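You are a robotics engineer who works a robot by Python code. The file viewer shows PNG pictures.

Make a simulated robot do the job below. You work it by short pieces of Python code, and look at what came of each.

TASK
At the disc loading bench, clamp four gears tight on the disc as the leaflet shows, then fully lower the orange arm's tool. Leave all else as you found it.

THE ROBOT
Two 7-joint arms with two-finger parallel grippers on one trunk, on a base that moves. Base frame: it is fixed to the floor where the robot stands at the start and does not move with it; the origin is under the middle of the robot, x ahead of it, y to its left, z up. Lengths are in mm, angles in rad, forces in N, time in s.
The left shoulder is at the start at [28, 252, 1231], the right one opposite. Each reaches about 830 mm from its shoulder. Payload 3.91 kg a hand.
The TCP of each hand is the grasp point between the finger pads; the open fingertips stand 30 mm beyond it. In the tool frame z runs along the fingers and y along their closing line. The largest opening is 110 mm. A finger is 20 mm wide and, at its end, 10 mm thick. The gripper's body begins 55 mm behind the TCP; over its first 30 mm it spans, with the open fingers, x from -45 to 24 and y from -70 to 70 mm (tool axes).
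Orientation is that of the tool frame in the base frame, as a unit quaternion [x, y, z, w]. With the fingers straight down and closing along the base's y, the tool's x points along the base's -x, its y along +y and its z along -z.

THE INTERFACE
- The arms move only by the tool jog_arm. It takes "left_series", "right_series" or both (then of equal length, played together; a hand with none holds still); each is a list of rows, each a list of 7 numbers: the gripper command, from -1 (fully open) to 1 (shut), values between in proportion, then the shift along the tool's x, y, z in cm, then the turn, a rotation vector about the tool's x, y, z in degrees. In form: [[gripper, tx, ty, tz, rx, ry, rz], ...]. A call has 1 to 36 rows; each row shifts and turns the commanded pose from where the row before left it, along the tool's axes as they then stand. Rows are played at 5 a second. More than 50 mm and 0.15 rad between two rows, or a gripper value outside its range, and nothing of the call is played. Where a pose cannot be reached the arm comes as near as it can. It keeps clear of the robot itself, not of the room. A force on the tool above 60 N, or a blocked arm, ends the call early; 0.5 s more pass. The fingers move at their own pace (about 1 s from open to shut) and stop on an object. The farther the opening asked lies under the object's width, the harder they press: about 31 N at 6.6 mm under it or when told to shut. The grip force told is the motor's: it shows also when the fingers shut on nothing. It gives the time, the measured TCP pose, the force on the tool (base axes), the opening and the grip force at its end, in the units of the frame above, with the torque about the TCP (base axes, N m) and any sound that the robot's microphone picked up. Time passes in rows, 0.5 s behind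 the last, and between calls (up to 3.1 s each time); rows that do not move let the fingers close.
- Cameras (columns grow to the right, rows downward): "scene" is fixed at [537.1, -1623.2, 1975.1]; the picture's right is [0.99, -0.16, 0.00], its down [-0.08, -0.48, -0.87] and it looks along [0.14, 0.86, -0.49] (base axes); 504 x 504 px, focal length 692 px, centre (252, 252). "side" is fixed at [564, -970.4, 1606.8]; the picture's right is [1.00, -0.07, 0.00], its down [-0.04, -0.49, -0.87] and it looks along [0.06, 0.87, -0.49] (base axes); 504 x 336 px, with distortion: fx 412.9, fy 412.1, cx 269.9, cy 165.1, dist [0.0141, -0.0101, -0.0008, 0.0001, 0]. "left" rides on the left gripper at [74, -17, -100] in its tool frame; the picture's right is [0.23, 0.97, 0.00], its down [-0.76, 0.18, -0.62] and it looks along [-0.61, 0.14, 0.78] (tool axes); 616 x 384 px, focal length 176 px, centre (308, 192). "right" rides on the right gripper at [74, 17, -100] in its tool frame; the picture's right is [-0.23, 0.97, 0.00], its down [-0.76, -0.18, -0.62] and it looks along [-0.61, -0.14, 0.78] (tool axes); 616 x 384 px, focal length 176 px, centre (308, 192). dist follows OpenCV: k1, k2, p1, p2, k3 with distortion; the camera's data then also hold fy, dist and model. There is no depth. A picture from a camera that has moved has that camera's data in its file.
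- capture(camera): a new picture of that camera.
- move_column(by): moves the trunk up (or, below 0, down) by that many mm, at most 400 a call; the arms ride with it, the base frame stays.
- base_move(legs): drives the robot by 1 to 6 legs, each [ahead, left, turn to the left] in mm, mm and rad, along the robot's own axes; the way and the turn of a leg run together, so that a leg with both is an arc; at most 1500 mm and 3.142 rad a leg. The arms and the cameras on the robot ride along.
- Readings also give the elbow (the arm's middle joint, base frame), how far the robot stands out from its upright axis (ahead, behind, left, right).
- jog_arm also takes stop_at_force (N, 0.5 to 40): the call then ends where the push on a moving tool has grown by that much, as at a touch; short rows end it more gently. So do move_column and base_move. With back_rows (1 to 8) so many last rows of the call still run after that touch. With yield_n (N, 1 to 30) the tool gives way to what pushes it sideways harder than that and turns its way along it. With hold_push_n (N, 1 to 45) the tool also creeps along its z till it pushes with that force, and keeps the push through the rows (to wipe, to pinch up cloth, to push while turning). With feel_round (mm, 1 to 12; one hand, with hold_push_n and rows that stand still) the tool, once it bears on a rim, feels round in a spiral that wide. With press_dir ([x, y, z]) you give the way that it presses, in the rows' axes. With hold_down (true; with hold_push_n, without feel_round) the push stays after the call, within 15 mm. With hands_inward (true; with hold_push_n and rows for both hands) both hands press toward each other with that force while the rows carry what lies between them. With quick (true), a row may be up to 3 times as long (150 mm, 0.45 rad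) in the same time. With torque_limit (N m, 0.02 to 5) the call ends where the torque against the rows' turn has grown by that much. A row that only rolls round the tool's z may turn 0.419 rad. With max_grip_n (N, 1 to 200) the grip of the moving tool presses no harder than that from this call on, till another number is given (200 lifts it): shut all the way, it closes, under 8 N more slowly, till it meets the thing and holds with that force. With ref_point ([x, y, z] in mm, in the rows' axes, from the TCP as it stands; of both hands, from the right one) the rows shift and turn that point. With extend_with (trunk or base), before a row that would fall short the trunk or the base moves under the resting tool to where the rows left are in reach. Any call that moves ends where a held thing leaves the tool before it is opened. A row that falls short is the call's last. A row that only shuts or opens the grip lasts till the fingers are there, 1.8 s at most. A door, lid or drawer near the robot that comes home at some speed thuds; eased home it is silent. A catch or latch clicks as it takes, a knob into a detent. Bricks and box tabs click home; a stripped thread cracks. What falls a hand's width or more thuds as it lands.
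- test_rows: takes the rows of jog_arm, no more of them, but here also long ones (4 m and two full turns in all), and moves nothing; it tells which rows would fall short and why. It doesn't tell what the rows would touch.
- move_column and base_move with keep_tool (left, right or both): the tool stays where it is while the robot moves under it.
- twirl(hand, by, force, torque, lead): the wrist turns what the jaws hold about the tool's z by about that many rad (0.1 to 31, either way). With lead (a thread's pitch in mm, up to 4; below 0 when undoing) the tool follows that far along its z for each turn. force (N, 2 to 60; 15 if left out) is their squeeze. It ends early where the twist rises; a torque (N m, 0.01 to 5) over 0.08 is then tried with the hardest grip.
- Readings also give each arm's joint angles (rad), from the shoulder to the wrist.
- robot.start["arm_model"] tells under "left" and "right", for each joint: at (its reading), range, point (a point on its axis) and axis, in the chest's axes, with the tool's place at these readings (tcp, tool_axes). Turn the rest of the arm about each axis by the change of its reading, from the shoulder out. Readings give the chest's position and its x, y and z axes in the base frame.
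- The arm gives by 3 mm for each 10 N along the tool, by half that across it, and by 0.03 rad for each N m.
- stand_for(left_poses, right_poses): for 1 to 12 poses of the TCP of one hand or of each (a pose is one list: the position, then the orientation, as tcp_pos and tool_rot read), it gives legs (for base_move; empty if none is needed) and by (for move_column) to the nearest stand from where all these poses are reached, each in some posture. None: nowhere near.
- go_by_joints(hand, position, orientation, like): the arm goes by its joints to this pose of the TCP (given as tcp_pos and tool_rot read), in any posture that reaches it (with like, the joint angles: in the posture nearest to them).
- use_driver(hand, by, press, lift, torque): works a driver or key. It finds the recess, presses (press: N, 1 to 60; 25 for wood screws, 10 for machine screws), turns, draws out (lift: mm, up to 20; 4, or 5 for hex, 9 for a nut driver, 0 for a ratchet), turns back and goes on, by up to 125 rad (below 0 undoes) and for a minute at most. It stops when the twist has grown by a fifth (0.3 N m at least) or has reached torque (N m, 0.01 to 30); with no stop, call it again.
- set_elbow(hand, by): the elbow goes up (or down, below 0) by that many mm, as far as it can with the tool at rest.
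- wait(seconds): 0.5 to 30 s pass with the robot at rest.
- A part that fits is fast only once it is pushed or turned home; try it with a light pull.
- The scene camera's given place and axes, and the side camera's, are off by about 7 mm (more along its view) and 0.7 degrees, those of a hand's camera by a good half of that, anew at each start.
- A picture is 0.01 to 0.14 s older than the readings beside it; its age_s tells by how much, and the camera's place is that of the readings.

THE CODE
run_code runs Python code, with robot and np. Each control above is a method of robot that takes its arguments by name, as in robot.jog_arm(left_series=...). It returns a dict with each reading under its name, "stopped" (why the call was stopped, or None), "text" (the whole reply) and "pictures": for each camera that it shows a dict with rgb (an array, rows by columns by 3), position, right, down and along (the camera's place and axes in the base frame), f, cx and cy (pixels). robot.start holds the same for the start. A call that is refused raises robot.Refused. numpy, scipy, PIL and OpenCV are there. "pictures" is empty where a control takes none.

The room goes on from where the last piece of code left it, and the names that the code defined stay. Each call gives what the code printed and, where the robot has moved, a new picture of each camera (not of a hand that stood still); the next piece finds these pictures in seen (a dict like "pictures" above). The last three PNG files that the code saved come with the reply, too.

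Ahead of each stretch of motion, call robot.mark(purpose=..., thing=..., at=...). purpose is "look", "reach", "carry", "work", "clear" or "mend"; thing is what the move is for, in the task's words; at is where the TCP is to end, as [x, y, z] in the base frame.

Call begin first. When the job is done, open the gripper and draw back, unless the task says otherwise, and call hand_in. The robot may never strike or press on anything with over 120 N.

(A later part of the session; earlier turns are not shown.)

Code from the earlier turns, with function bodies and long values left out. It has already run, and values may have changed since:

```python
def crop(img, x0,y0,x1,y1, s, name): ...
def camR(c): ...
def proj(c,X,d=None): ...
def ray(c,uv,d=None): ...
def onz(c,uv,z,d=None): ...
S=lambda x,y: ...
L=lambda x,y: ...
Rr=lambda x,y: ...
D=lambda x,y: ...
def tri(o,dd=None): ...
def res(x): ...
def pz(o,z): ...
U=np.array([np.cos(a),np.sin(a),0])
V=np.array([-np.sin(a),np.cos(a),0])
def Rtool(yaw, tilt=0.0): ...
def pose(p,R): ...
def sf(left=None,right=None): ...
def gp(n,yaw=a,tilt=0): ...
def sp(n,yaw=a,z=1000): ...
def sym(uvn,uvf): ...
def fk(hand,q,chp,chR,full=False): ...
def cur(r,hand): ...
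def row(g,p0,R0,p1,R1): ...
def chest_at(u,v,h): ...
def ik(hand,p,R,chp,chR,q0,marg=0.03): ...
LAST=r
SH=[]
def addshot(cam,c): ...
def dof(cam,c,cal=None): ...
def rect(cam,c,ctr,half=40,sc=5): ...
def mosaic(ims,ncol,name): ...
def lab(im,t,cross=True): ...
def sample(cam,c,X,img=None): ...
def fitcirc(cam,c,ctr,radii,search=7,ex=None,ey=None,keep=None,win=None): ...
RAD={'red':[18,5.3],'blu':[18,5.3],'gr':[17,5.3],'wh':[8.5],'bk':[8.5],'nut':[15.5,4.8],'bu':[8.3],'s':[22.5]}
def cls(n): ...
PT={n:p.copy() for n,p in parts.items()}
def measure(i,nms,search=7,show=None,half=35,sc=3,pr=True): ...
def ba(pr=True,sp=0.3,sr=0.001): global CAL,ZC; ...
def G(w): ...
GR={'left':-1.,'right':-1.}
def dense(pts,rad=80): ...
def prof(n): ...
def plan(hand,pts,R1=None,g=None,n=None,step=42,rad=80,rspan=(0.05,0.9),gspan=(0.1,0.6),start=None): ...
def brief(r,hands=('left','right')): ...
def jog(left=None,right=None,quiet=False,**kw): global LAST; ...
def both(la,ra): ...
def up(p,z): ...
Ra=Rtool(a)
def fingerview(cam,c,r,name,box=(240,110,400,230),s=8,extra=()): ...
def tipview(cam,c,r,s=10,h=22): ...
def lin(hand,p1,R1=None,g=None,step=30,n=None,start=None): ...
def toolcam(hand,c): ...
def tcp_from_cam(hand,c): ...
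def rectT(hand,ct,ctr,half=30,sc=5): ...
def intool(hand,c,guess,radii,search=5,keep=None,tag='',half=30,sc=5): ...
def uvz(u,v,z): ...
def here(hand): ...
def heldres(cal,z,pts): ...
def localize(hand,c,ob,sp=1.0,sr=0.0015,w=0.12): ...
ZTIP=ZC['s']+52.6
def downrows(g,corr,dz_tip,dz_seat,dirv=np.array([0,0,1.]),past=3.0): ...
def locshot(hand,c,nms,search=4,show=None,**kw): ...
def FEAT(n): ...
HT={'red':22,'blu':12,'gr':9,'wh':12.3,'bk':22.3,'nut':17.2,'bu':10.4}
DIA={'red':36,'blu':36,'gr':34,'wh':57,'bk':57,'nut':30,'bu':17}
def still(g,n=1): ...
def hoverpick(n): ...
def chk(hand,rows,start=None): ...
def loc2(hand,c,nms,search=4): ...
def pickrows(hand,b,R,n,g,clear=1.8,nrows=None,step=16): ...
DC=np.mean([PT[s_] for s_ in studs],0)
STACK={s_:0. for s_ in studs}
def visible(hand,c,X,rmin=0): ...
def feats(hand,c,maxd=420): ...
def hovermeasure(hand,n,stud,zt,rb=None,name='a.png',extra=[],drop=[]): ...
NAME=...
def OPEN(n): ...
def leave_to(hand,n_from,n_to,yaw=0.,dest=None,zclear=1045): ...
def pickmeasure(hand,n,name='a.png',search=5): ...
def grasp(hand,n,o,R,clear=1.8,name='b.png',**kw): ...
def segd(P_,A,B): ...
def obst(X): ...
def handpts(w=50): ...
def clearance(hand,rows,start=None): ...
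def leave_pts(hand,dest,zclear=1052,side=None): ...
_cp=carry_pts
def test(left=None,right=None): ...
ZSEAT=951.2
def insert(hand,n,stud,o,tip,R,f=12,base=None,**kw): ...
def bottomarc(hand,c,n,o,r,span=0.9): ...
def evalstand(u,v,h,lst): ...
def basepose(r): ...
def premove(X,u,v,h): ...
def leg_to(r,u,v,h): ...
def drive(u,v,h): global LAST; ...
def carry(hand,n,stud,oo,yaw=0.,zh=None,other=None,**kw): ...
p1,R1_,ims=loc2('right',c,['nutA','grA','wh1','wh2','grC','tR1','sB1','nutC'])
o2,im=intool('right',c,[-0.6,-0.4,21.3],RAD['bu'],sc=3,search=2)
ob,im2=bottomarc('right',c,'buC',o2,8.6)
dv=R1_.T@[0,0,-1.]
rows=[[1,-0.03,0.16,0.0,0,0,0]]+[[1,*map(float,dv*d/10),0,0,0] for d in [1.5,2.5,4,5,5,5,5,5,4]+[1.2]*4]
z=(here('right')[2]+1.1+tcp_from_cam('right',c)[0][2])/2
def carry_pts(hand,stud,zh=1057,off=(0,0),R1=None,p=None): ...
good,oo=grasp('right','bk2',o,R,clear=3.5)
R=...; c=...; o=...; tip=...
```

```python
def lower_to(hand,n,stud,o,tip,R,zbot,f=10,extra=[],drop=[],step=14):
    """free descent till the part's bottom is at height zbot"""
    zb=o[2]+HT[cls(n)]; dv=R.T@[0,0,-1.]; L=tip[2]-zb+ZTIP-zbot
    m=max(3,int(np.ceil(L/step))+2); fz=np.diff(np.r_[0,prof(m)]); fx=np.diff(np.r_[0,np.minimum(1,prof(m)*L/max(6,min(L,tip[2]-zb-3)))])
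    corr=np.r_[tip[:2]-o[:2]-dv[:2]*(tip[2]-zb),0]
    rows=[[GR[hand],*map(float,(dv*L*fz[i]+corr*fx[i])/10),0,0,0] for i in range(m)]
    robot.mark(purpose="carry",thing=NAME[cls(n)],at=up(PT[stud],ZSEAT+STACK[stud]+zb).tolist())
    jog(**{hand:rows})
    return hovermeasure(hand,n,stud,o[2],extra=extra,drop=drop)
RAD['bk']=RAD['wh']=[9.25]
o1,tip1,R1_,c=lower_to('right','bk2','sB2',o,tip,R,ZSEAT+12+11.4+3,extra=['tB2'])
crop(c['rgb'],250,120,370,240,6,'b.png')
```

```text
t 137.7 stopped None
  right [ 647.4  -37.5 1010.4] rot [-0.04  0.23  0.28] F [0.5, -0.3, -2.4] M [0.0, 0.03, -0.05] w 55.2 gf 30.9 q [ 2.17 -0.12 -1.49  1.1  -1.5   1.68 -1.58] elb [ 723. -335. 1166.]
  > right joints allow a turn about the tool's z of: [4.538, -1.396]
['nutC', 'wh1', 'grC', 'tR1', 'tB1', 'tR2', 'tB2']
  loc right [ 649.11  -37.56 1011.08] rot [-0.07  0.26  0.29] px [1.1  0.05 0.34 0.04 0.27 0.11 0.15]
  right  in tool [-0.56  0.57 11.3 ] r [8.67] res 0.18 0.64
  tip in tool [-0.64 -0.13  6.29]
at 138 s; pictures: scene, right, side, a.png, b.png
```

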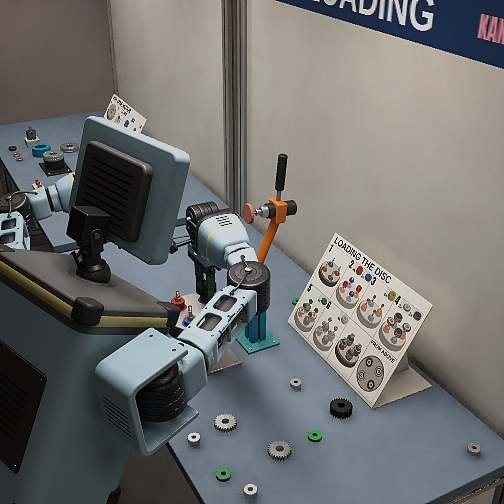

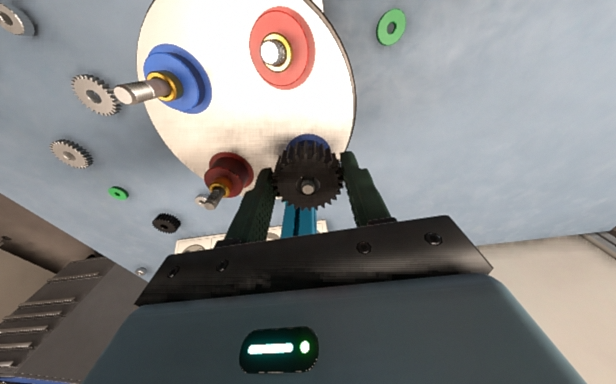

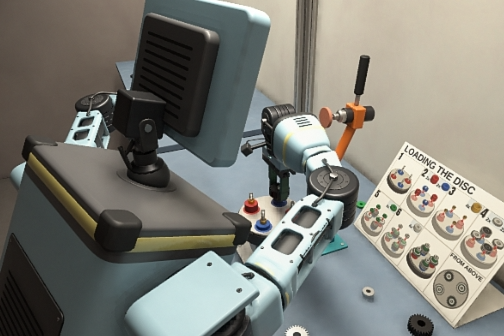

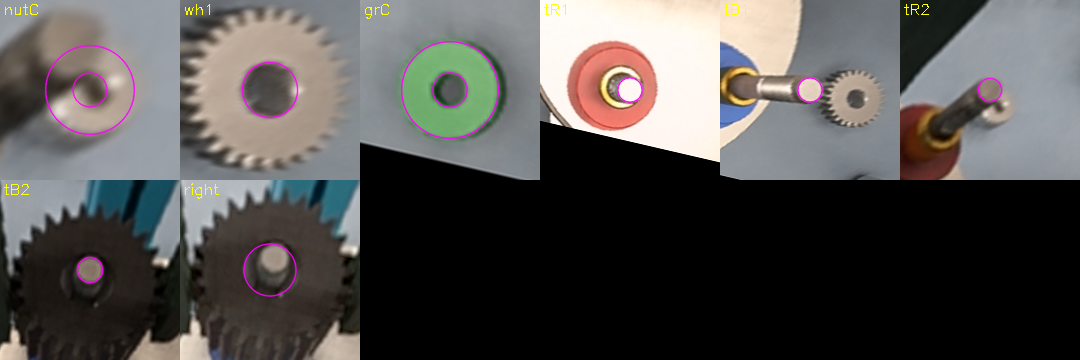

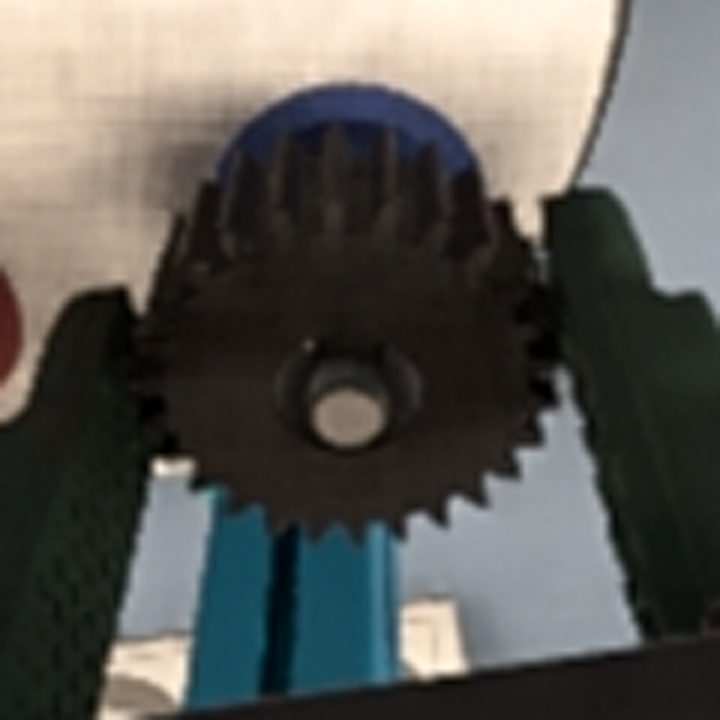

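```python
def finish(hand,n,stud,o,tip,R,f=12,past=1.8):
    zb=o[2]+HT[cls(n)]; dv=R.T@[0,0,-1.]
    L=tip[2]-zb+ZTIP-ZSEAT-STACK[stud]
    corr=np.r_[tip[:2]+dv[:2]*(zb-tip[2])-o[:2],0]; print('  corr',corr.round(2),'L',round(L,1))
    def seg(L,st):
        k=max(1,int(np.ceil(L/st))); return [L/k]*k
    ds=[1.0]+seg(6,2)+seg(L-7-2,4.5)+seg(2+past,1.3)
    rows=[[GR[hand],*map(float,(dv*d+(corr if i==0 else 0))/10),0,0,0] for i,d in enumerate(ds)]
    zexp=ZSEAT+STACK[stud]+zb
    robot.mark(purpose="carry",thing=NAME[cls(n)],at=up(PT[stud],zexp).tolist())
    r=jog(**{hand:rows},stop_at_force=f)
    c=robot.capture(camera=hand)['pictures'][hand]
    z=(here(hand)[2]+(1.1 if hand=='right' else 0)+tcp_from_cam(hand,c)[0][2])/2
    print('  z',round(z,1),'expected',round(zexp,1),'rows',len(rows))
    crop(c['rgb'],250,120,370,240,6,'b.png')
    return abs(z-zexp)<2.2,c
def OPEN(n): return G(DIA[cls(n)]+(11 if cls(n) in('bk','wh') else 16))
o[:2]=[-0.85,-0.25]
ok,c=finish('right','bk2','sB2',o,tip1,R1_)
if ok:
    STACK['sB2']=12+22.3
    if leave_to('right','bk2','bk1',-0.1): o,R=pickmeasure('right','bk1',search=6)
```

```text
corr [0.08 0.11 0.  ] L 14.3
t 139.7 stopped None
  right [648.6 -39.2 995.5] rot [0.09 0.13 0.28] F [1.0, 0.0, 1.6] M [-0.01, -0.09, -0.03] w 55.2 gf 31.1 q [ 2.15 -0.12 -1.5   1.11 -1.51  1.66 -1.58] elb [ 726. -338. 1157.]
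  > right joints allow a turn about the tool's z of: [4.538, -1.396]
  z 996.4 expected 996.8 rows 9
right [[596, -259, 996], [596, -259, 1011], [596, -264, 1042], [596, -297, 1061], [596, -336, 1059], [596, -376, 1057], [596, -416, 1055], [604, -454, 1050], [623, -487, 1041], [648, -517, 1031], [672, -546, 1021], [697, -576, 1010], [722, -605, 1000], [746, -634, 989], [765, -657, 963], [769, -661, 924], [769, -661, 898], [769, -661, 885]]
  clearance {'post': 70, 'arm': 87, 'tool': 33, 'disc': 98, 'leaf': 92}
test: every row is in reach
t 144.3 stopped None
  right [ 947.  -357.   884.1] rot [-0.21 -0.15 -5.64] F [-0.1, 0.1, 0.2] M [0.0, -0.04, -0.03] w 75.2 gf 0.1 q [ 1.87  0.92 -1.48  1.57 -1.68  1.52 -2.07] elb [ 844. -647. 1090.]
  > right joints allow a turn about the tool's z of: [5.061, -0.873]
['nutC', 'grB', 'bk1']
  loc right [ 947.55 -356.96  884.77] rot [-0.15 -0.13 -5.7 ] px [0.06 0.09 0.37]
  right  in tool [ 0.12 -1.91 62.08] r [9.24] res 0.1 0.96
  model [-0.36 -1.72 62.08]
at 144 s; pictures: scene, right, side, b.png, a.png
```

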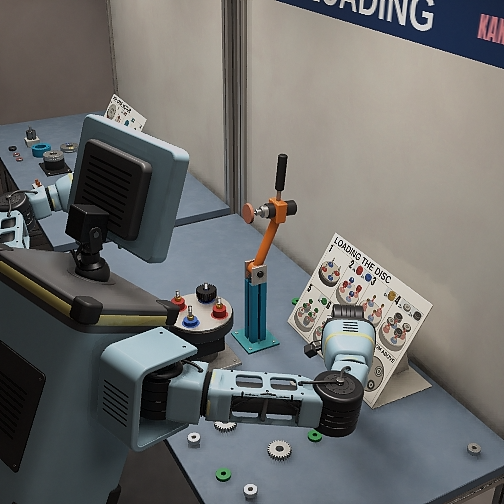

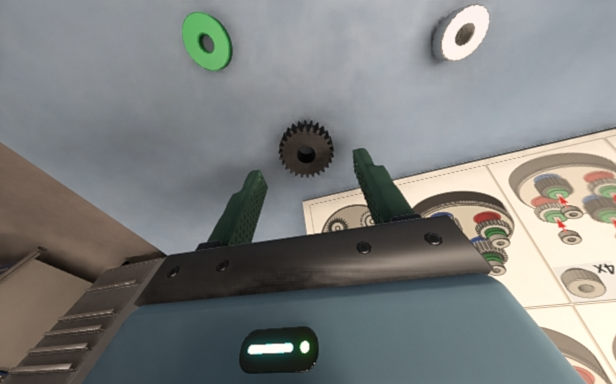

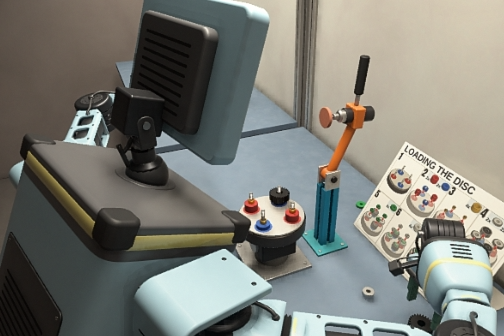

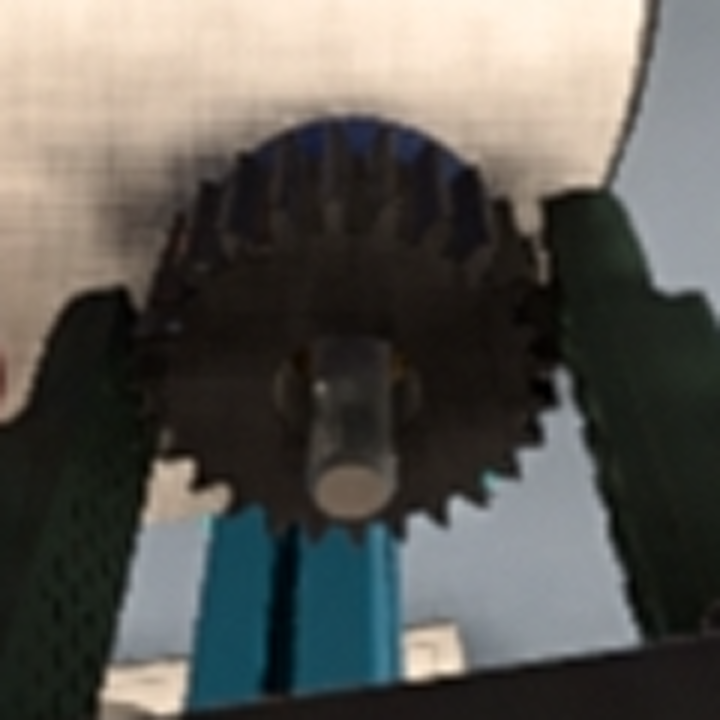

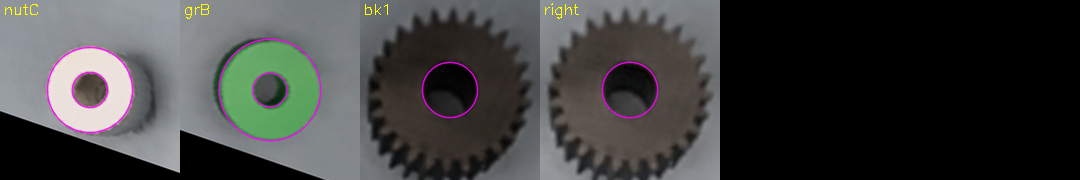

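```python
good,oo=grasp('right','bk1',o,R,clear=3.5)
if good:
    o,tip,R,c=carry('right','bk1','sB1',oo,yaw=0.0)
    o[:2]=(o[:2]+oo[:2])/2
    if np.linalg.norm(tip[:2]-o[:2])<7:
        o1,tip1,R1_,c=lower_to('right','bk1','sB1',o,tip,R,ZSEAT+12+11.4+3,extra=['tB1'])
        crop(c['rgb'],250,120,370,240,6,'b.png')
```

```text
t 146.9 stopped None
  right [ 945.5 -362.8  833.1] rot [ 0.    0.   -5.64] F [-1.4, 0.9, 0.4] M [0.02, -0.08, -0.01] w 54.8 gf 30.7 q [ 1.8   0.92 -1.48  1.55 -1.73  1.44 -2.08] elb [ 838. -645. 1066.]
  > right joints allow a turn about the tool's z of: [5.061, -0.873]
  loc right [ 947.62 -360.68  833.38] rot [ 0.04 -0.12 -5.68] px [0.01 0.01]
  z readings [833.1 833.8] loc 833.4 planned 833.9 -> top in tool 10.9
  right  in tool [-1.5  -0.4  10.94] r [9.25] res 0.1 1.0
right [[764, -664, 849], [763, -663, 881], [754, -653, 918], [736, -635, 948], [712, -611, 970], [687, -585, 987], [662, -559, 1005], [637, -534, 1022], [612, -507, 1038], [588, -478, 1051], [566, -445, 1058], [547, -411, 1061], [530, -375, 1060], [519, -350, 1058], [514, -338, 1057]]
  clearance {'post': 144, 'arm': 149, 'tool': 110, 'disc': 146, 'leaf': 78}
test: every row is in reach
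t 150.3 stopped None
  right [ 601.1 -137.1 1056.5] rot [-0.25  0.07 -0.66] F [-0.2, 0.0, -2.7] M [-0.04, 0.04, -0.02] w 54.8 gf 30.6 q [ 2.25  0.09 -1.41  1.64 -1.37  1.73 -1.22] elb [ 767. -391. 1191.]
  > right joints allow a turn about the tool's z of: [4.538, -1.745]
['nutA', 'grA', 'wh1', 'wh2', 'grC', 'tR1']
  loc right [ 602.73 -137.1  1056.24] rot [-0.3   0.04 -0.67] px [0.05 0.2  0.09 0.11 0.05 0.06]
  right  in tool [-1.18 -0.45 10.94] r [9.57] res 0.12 0.88
  tip in tool [ 4.01 -3.45 51.49]
t 151.8 stopped None
  right [ 597.2 -141.9 1011.1] rot [-0.25  0.07 -0.55] F [0.1, 0.3, -2.8] M [-0.02, 0.01, 0.0] w 54.8 gf 31.1 q [ 2.22  0.11 -1.48  1.7  -1.4   1.66 -1.19] elb [ 775. -389. 1168.]
  > right joints allow a turn about the tool's z of: [4.712, -1.745]
['nutA', 'grA', 'wh1', 'wh2', 'tR1', 'tB1']
  loc right [ 598.45 -141.55 1011.88] rot [-0.27  0.07 -0.58] px [0.17 0.26 0.1  0.03 0.3  0.15]
  right  in tool [-1.88  2.48 10.94] r [8.47] res 0.33 0.62
  tip in tool [-1.38 -0.88  7.1 ]
at 152 s; pictures: scene, right, side, a.png, b.png
```

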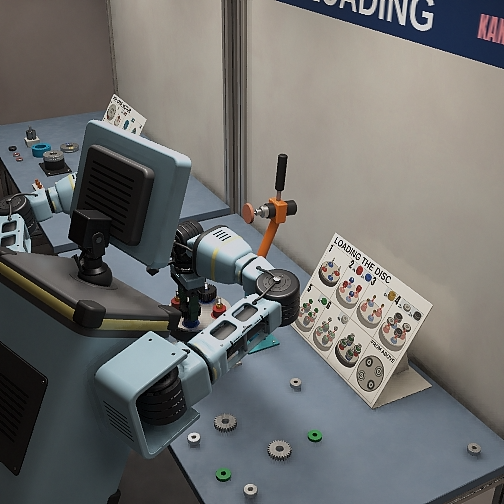

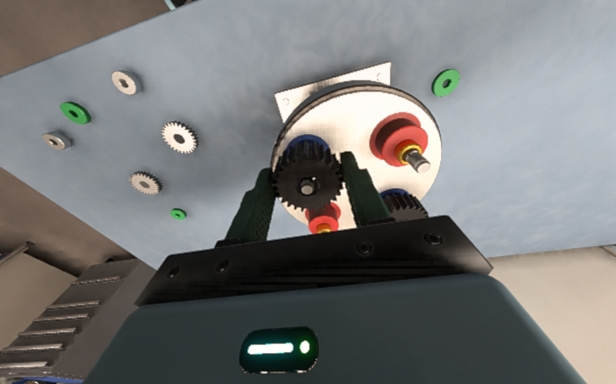

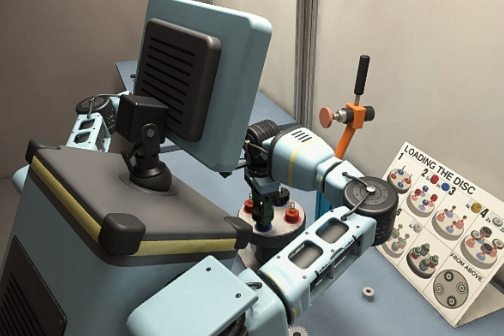

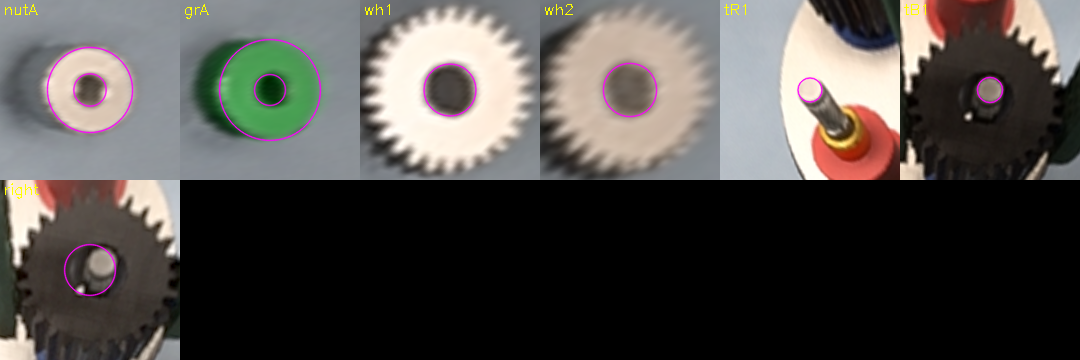

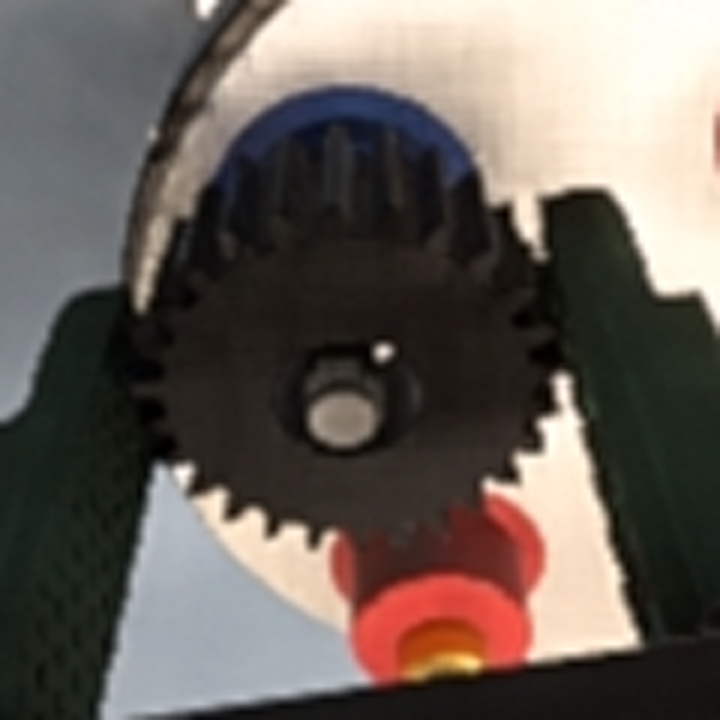

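```python
ok,c=finish('right','bk1','sB1',o,tip1,R1_)
if ok:
    STACK['sB1']=12+22.3
    if leave_to('right','bk1','wh2',0.0): o,R=pickmeasure('right','wh2',search=6)
```

```text
corr [-0.11 -0.35  0.  ] L 15.4
t 154.0 stopped None
  right [ 598.2 -144.4  995.2] rot [-0.23 -0.04 -0.55] F [-0.9, 0.1, 0.2] M [0.02, 0.0, 0.01] w 54.8 gf 30.3 q [ 2.2   0.12 -1.5   1.72 -1.43  1.64 -1.18] elb [ 780. -392. 1165.]
  > right joints allow a turn about the tool's z of: [4.712, -1.745]
  z 996.8 expected 996.4 rows 9
right [[513, -340, 995], [513, -340, 1012], [514, -346, 1044], [519, -381, 1060], [525, -421, 1057], [530, -461, 1048], [536, -499, 1034], [542, -537, 1018], [547, -574, 1001], [552, -612, 985], [558, -649, 969], [563, -685, 951], [566, -705, 916], [566, -707, 888], [566, -707, 875]]
  clearance {'post': 148, 'arm': 168, 'tool': 116, 'disc': 97, 'leaf': 269}
test: every row is in reach
t 157.7 stopped None
  right [ 775.5 -468.7  871.6] rot [-0.02  0.11  0.04] F [-0.9, 0.4, -1.7] M [-0.02, 0.01, 0.0] w 75.6 gf 0.0 q [ 1.85  1.34 -1.57  2.38 -1.74  1.47 -1.76] elb [ 796. -774. 1098.]
  > right joints allow a turn about the tool's z of: [4.712, -1.222]
['nutB', 'wh1', 'wh2']
  loc right [ 777.05 -467.74  873.21] rot [0.04 0.16 0.09] px [0.07 0.01 0.2 ]
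  right  in tool [ 3.62 -1.53 60.52] r [9.1] res 0.1 1.0
  model [ 3.66 -1.31 60.52]
at 158 s; pictures: scene, right, side, b.png, a.png
```

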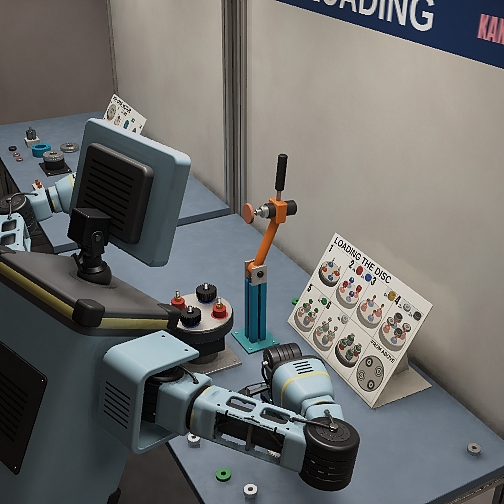

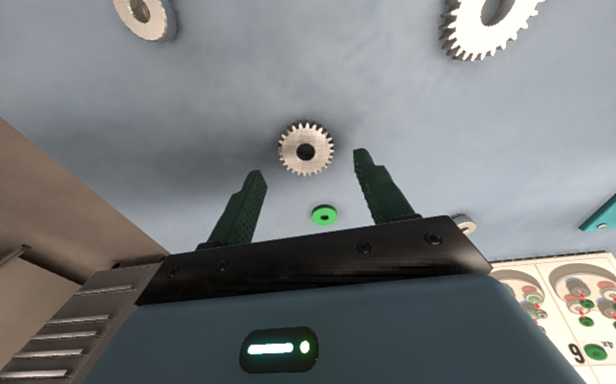

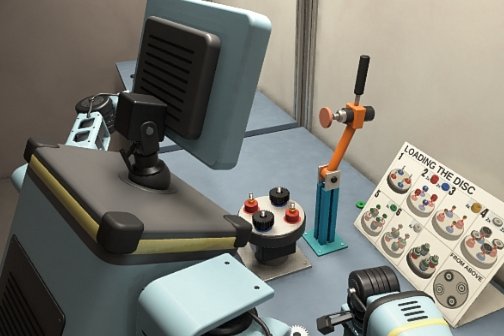

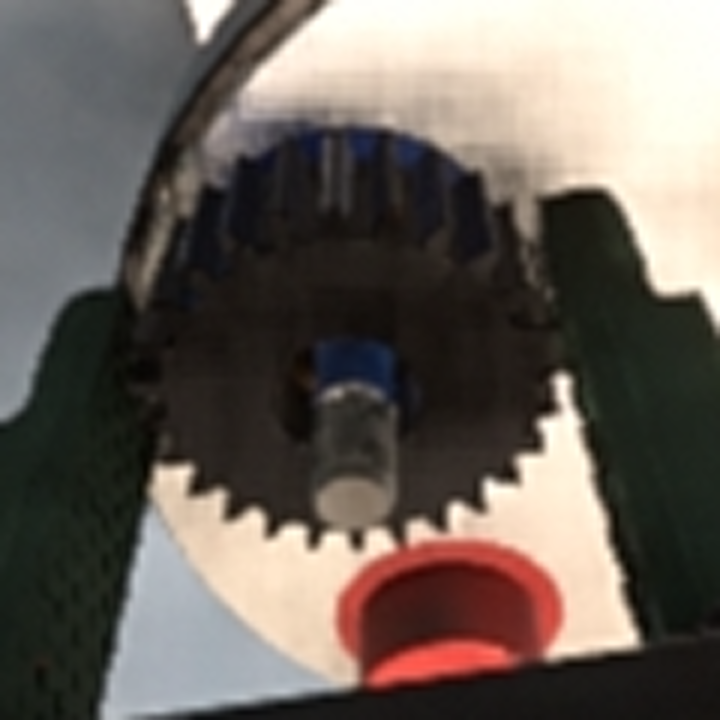

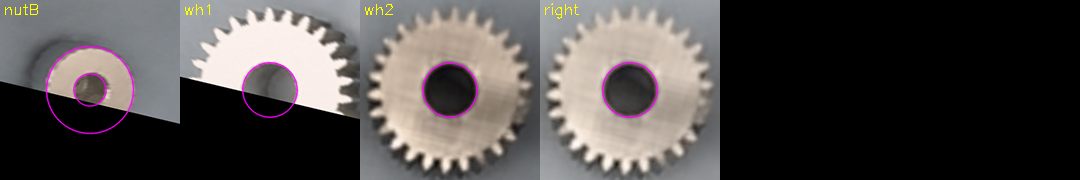

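```python
good,oo=grasp('right','wh2',o,R,clear=2.8)
if good:
    o,tip,R,c=carry('right','wh2','sR1',oo,yaw=0.0)
    o[:2]=(o[:2]+oo[:2])/2
    if np.linalg.norm(tip[:2]-o[:2])<7:
        o1,tip1,R1_,c=lower_to('right','wh2','sR1',o,tip,R,ZSEAT+22+11.4+3,extra=['tR1'])
        crop(c['rgb'],250,120,370,240,6,'b.png')
```

```text
t 160.0 stopped None
  right [ 773.7 -470.1  832.8] rot [-0.02  0.11  0.04] F [0.4, -0.1, 0.1] M [0.04, -0.02, 0.0] w 54.4 gf 31.2 q [ 1.76  1.32 -1.61  2.35 -1.86  1.39 -1.75] elb [ 796. -771. 1084.]
  > right joints allow a turn about the tool's z of: [4.712, -1.222]
  z readings [832.8 832.2] loc 832.5 planned 833.1999999999999 -> top in tool 20.2
  right  in tool [ 0.43 -0.15 20.15] r [9.1] res 0.1 1.0
right [[566, -706, 849], [566, -703, 880], [564, -688, 916], [561, -661, 946], [558, -629, 969], [554, -595, 989], [550, -561, 1009], [546, -527, 1029], [542, -491, 1045], [538, -453, 1056], [534, -414, 1061], [529, -375, 1062], [525, -335, 1060], [521, -296, 1058], [518, -270, 1057], [516, -257, 1056]]
  clearance {'post': 161, 'arm': 168, 'tool': 103, 'disc': 145, 'leaf': 258}
test: every row is in reach
t 163.6 stopped None
  right [ 569.9  -65.2 1056.9] rot [-0.13  0.09  0.04] F [-0.2, 0.7, -1.6] M [0.02, -0.02, 0.0] w 54.4 gf 31.2 q [ 2.27 -0.15 -1.44  1.3  -1.4   1.72 -1.34] elb [ 715. -332. 1196.]
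  > right joints allow a turn about the tool's z of: [4.363, -1.571]
['nutA', 'wh1', 'grC', 'tB1']
  loc right [ 571.15  -64.22 1057.19] rot [-0.1   0.07 -0.  ] px [0.03 0.02 0.05 0.11]
  right  in tool [ 0.38 -0.22 20.15] r [9.41] res 0.1 0.94
  tip in tool [-1.19 -1.02 52.41]
t 165.0 stopped None
  right [ 571.1  -67.1 1020.5] rot [-0.02  0.11  0.04] F [0.8, 0.3, -1.8] M [0.03, 0.03, 0.02] w 54.4 gf 31.4 q [ 2.21 -0.13 -1.48  1.35 -1.44  1.67 -1.32] elb [ 719. -336. 1174.]
  > right joints allow a turn about the tool's z of: [4.363, -1.571]
['nutA', 'wh1', 'grC', 'tB1', 'tR1']
  loc right [ 572.71  -65.36 1020.82] rot [-0.02  0.12 -0.06] px [0.27 0.14 0.11 0.24 0.21]
  right  in tool [ 0.2  -0.25 20.15] r [9.24] res 0.1 0.97
  tip in tool [-0.06  0.52 16.03]
at 165 s; pictures: scene, right, side, a.png, b.png
```

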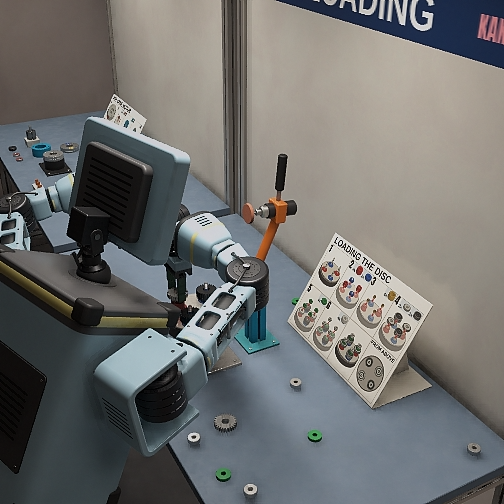

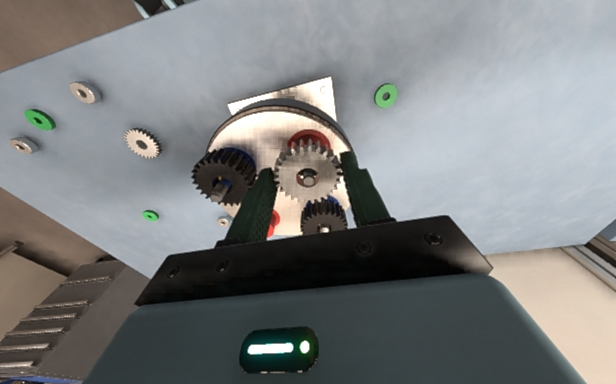

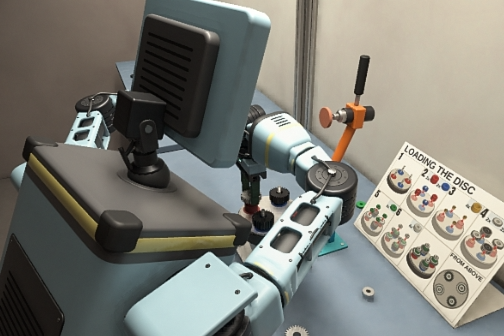

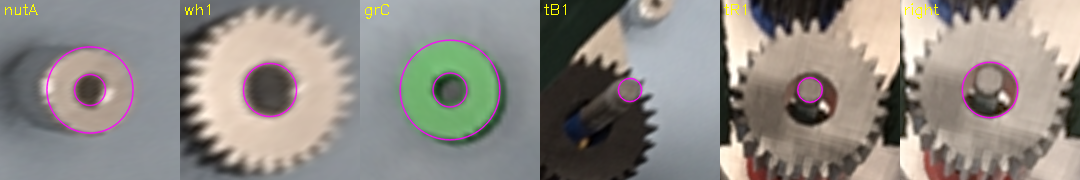

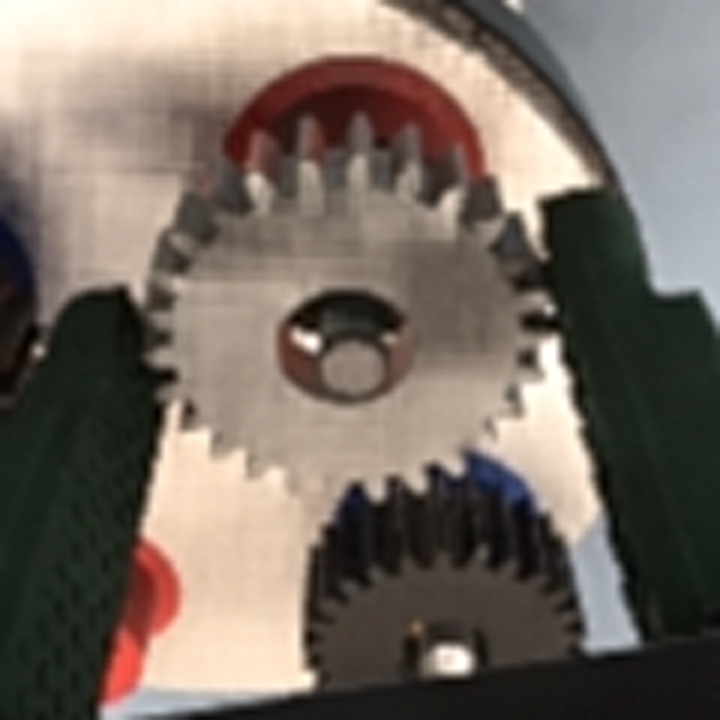

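```python
ok,c=finish('right','wh2','sR1',o,tip1,R1_)
if ok:
    STACK['sR1']=22+12.3
    if leave_to('right','wh2','wh1',0.0): o,R=pickmeasure('right','wh1',search=6)
```

```text
corr [-0.5  0.7  0. ] L 15.2
t 167.0 stopped None
  right [ 572.1  -65.3 1005.7] rot [-0.02  0.11  0.04] F [-0.2, -0.1, 5.6] M [-0.06, 0.02, -0.02] w 54.4 gf 30.9 q [ 2.18 -0.13 -1.5   1.36 -1.46  1.65 -1.32] elb [ 722. -333. 1167.]
  > right joints allow a turn about the tool's z of: [4.363, -1.571]
  z 1007.1 expected 1005.7 rows 9
right [[515, -257, 1006], [515, -257, 1022], [515, -267, 1051], [513, -305, 1061], [510, -345, 1059], [508, -384, 1057], [506, -424, 1053], [504, -459, 1034], [502, -487, 1006], [501, -514, 977], [499, -541, 947], [498, -562, 914], [498, -567, 888], [498, -567, 875]]
  clearance {'post': 149, 'arm': 168, 'tool': 113, 'disc': 90, 'leaf': 331}
test: every row is in reach
t 170.9 stopped None
  right [ 661.1 -363.8  871.3] rot [0.34 0.06 0.04] F [-0.2, 0.2, -0.8] M [-0.02, 0.0, 0.03] w 74.9 gf 0.1 q [ 1.88  0.82 -1.62  2.44 -1.79  1.54 -1.19] elb [ 846. -611. 1075.]
  > right joints allow a turn about the tool's z of: [4.363, -1.745]
['nutA', 'nutB', 'grA', 'wh1']
  loc right [ 662.92 -362.7   871.87] rot [ 0.23 -0.12  0.11] px [0.07 0.31 0.41 0.18]
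  right  in tool [ 1.33 -0.16 59.17] r [9.07] res 0.1 1.0
  model [ 1.36  0.03 59.17]
at 171 s; pictures: scene, right, side, b.png, a.png
```

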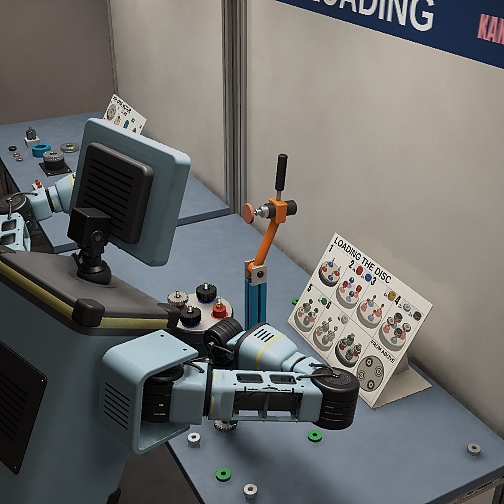

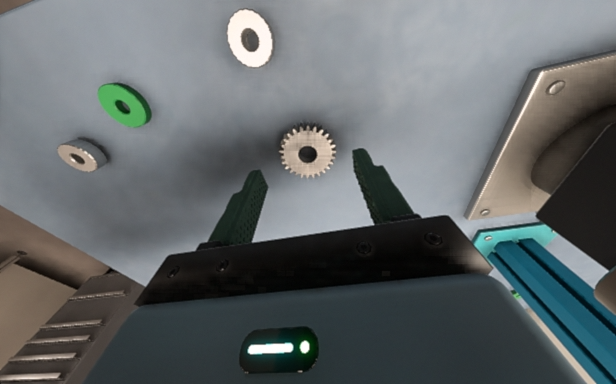

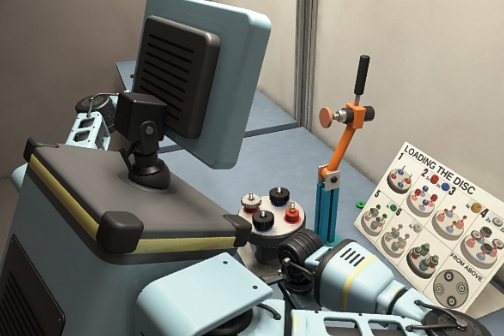

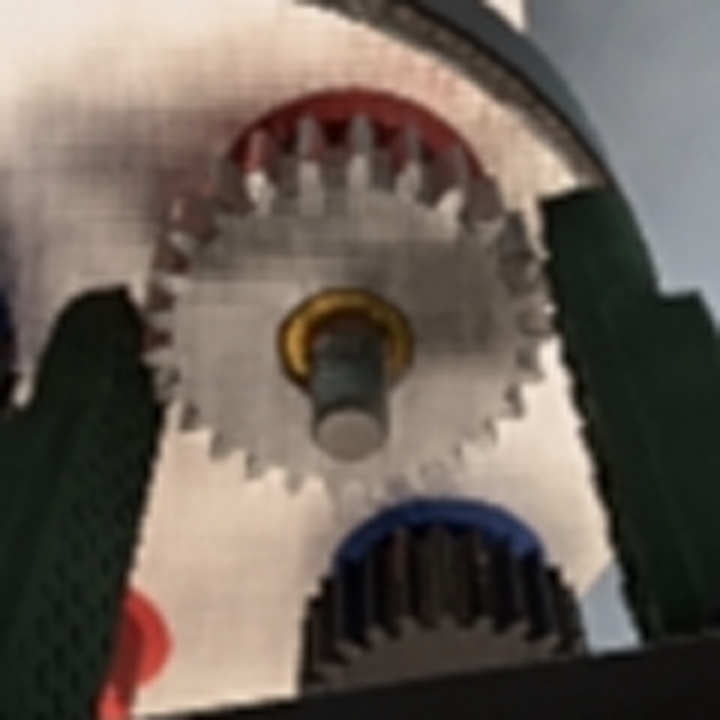

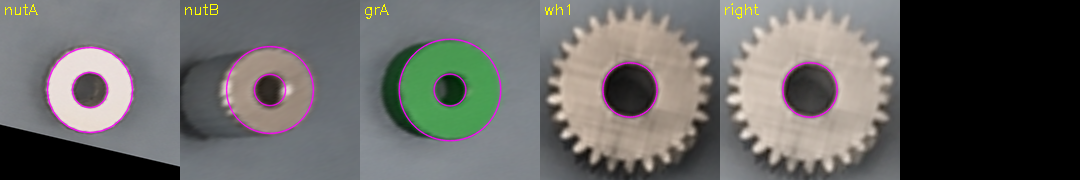

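```python
good,oo=grasp('right','wh1',o,R,clear=2.8)
if good:
    o,tip,R,c=carry('right','wh1','sR2',oo,yaw=0.0)
    o[:2]=(o[:2]+oo[:2])/2
    if np.linalg.norm(tip[:2]-o[:2])<7:
        o1,tip1,R1_,c=lower_to('right','wh1','sR2',o,tip,R,ZSEAT+22+11.4+3,extra=['tR2'])
        crop(c['rgb'],250,120,370,240,6,'b.png')
```

```text
t 173.4 stopped None
  right [ 660.1 -363.1  832.5] rot [ 0.25 -0.07  0.04] F [-0.1, 0.8, 0.4] M [-0.03, -0.02, 0.04] w 54.9 gf 30.8 q [ 1.82  0.8  -1.7   2.4  -1.92  1.49 -1.19] elb [ 844. -610. 1056.]
  > right joints allow a turn about the tool's z of: [4.363, -1.92]
  loc right [ 661.55 -362.56  833.71] rot [ 0.24 -0.07  0.21] px [0.02 0.06]
  z readings [832.5 833.2] loc 833.7 planned 833.1999999999999 -> top in tool 20.8
  right  in tool [-0.28 -0.26 20.75] r [9.14] res 0.1 1.0
right [[496, -567, 848], [496, -567, 880], [498, -563, 919], [502, -553, 956], [510, -535, 991], [521, -510, 1019], [534, -480, 1041], [549, -446, 1055], [565, -411, 1061], [581, -375, 1060], [592, -351, 1058], [597, -339, 1057]]
  clearance {'post': 107, 'arm': 102, 'tool': 34, 'disc': 100, 'leaf': 323}
test: every row is in reach
t 176.2 stopped None
  right [ 676.7 -113.5 1056.8] rot [-0.3  -0.29  0.28] F [-0.5, -0.1, -1.4] M [0.0, 0.01, 0.02] w 54.9 gf 30.9 q [ 2.22  0.13 -1.42  1.43 -1.43  1.76 -1.48] elb [ 779. -399. 1184.]
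  > right joints allow a turn about the tool's z of: [4.887, -1.396]
['grA', 'grB', 'tR1', 'tB1', 'tB2']
  loc right [ 678.83 -112.19 1058.19] rot [-0.31 -0.24  0.15] px [0.06 0.1  0.09 0.21 0.22]
  right  in tool [-0.38 -0.31 20.75] r [9.37] res 0.11 0.96
  tip in tool [ 2.48 -1.3  53.41]
t 177.6 stopped None
  right [ 674.7 -115.7 1018.9] rot [-0.28 -0.4   0.28] F [-0.6, 0.1, -1.6] M [-0.02, 0.01, -0.02] w 54.9 gf 30.8 q [ 2.17  0.14 -1.46  1.49 -1.48  1.71 -1.46] elb [ 784. -398. 1166.]
  > right joints allow a turn about the tool's z of: [4.538, -1.396]
['grA', 'grB', 'tR1', 'tB1', 'tB2', 'tR2']
  loc right [ 675.2  -114.96 1019.65] rot [-0.27 -0.34  0.12] px [0.03 0.11 0.09 0.35 0.23 0.15]
  right  in tool [-0.42 -0.29 20.75] r [9.28] res 0.1 0.99
  tip in tool [-1.93 -0.21 14.87]
at 178 s; pictures: scene, right, side, a.png, b.png
```

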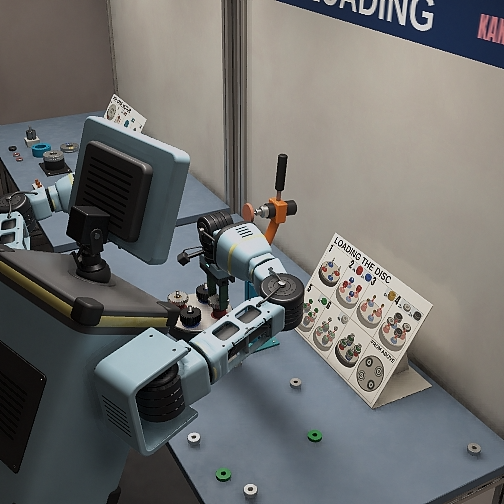

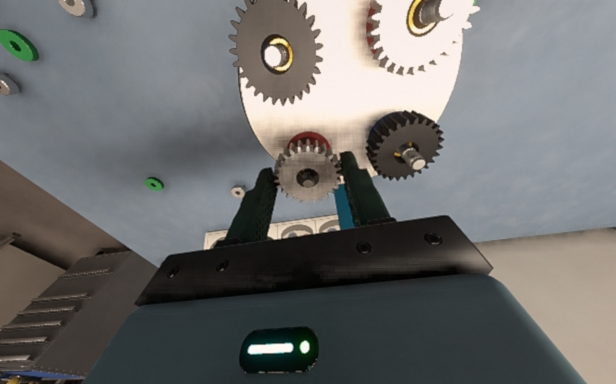

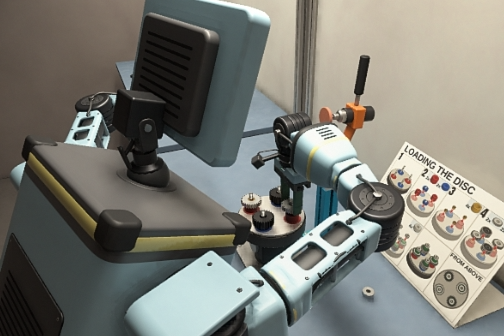

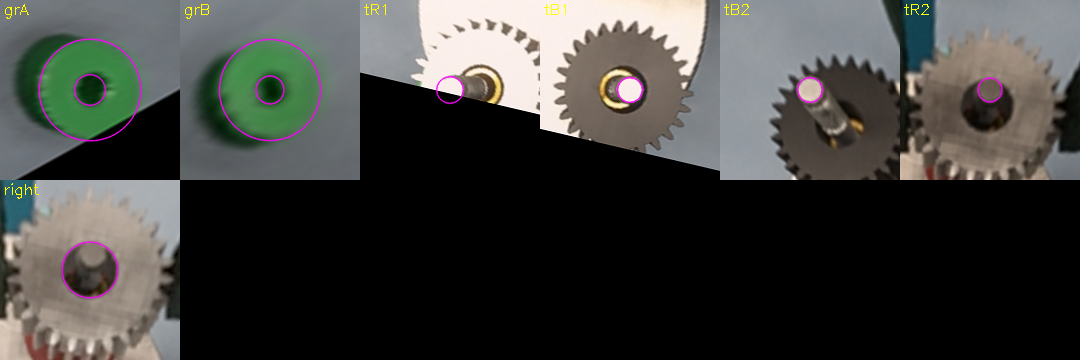

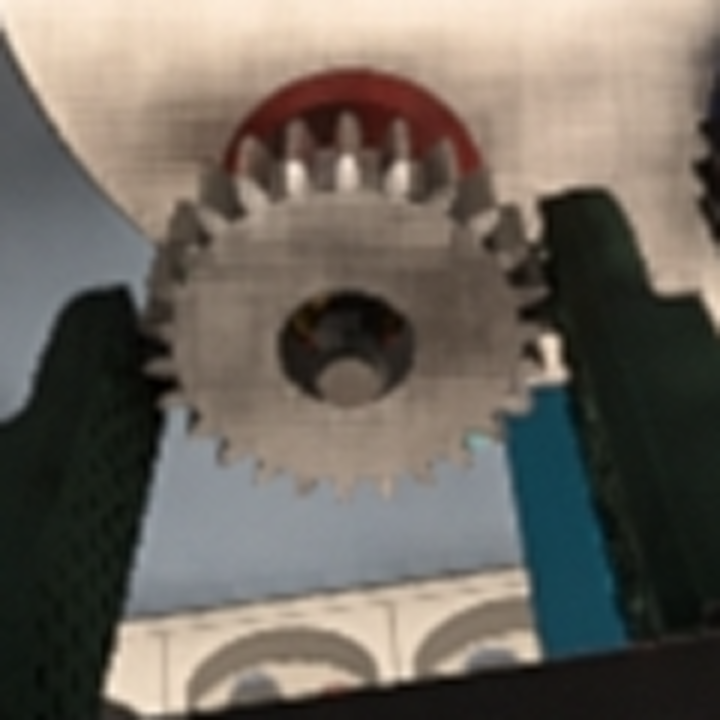

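```python
ok,c=finish('right','wh1','sR2',o,tip1,R1_)
if ok: STACK['sR2']=22+12.3
ct=toolcam('right',c)
for uv in [(137,303),(160,262),(492,270),(452,215),(128,305),(497,277),(90,383),(575,383)]:
    p,v=ray(ct,uv,dof('right',ct)); print(uv,(p+v*(24-p[0])/v[0]).round(1))
# disc outline and leaflet's left edge from stored pictures
s_=SH[4]; o_=fitcirc('left',s_['c'],DC,[91],2,win=4); print('disc top',o_)
im1=rect('left',SH[4]['c'],up(DC,945),130,3)
im2=rect('left',SH[6]['c'],uvz(880,-260,800),130,3)
im3=rect('left',SH[4]['c'],uvz(880,-260,800),130,3)
mosaic([im1,im3],2,'a.png')
```

```text
corr [-1.53  0.18  0.  ] L 13.4
t 179.4 stopped None
  right [ 675.8 -113.9 1006.6] rot [ 0.04 -0.23  0.15] F [-0.1, 1.1, 0.2] M [0.03, 0.02, -0.02] w 54.9 gf 31.1 q [ 2.14  0.15 -1.47  1.49 -1.5   1.69 -1.46] elb [ 786. -402. 1154.]
  > right joints allow a turn about the tool's z of: [4.538, -1.396]
  z 1006.8 expected 1006.3 rows 8
(137, 303) [ 24.  -55.6 -73.6]
(160, 262) [ 24.  -58.4 -57.8]
(492, 270) [ 24.   54.7 -74.3]
(452, 215) [ 24.   56.4 -55.2]
(128, 305) [ 24.  -59.1 -74. ]
(497, 277) [ 24.   54.5 -76.1]
(90, 383) [ 24.  -53.  -92.8]
(575, 383) [ 24.   53.1 -94. ]
disc top (array([624.632, -89.372, 952.182]), array([87.504]), 0.4050210801669749, 0.9722222222222222)
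at 179 s; pictures: scene, right, side, b.png, a.png
```

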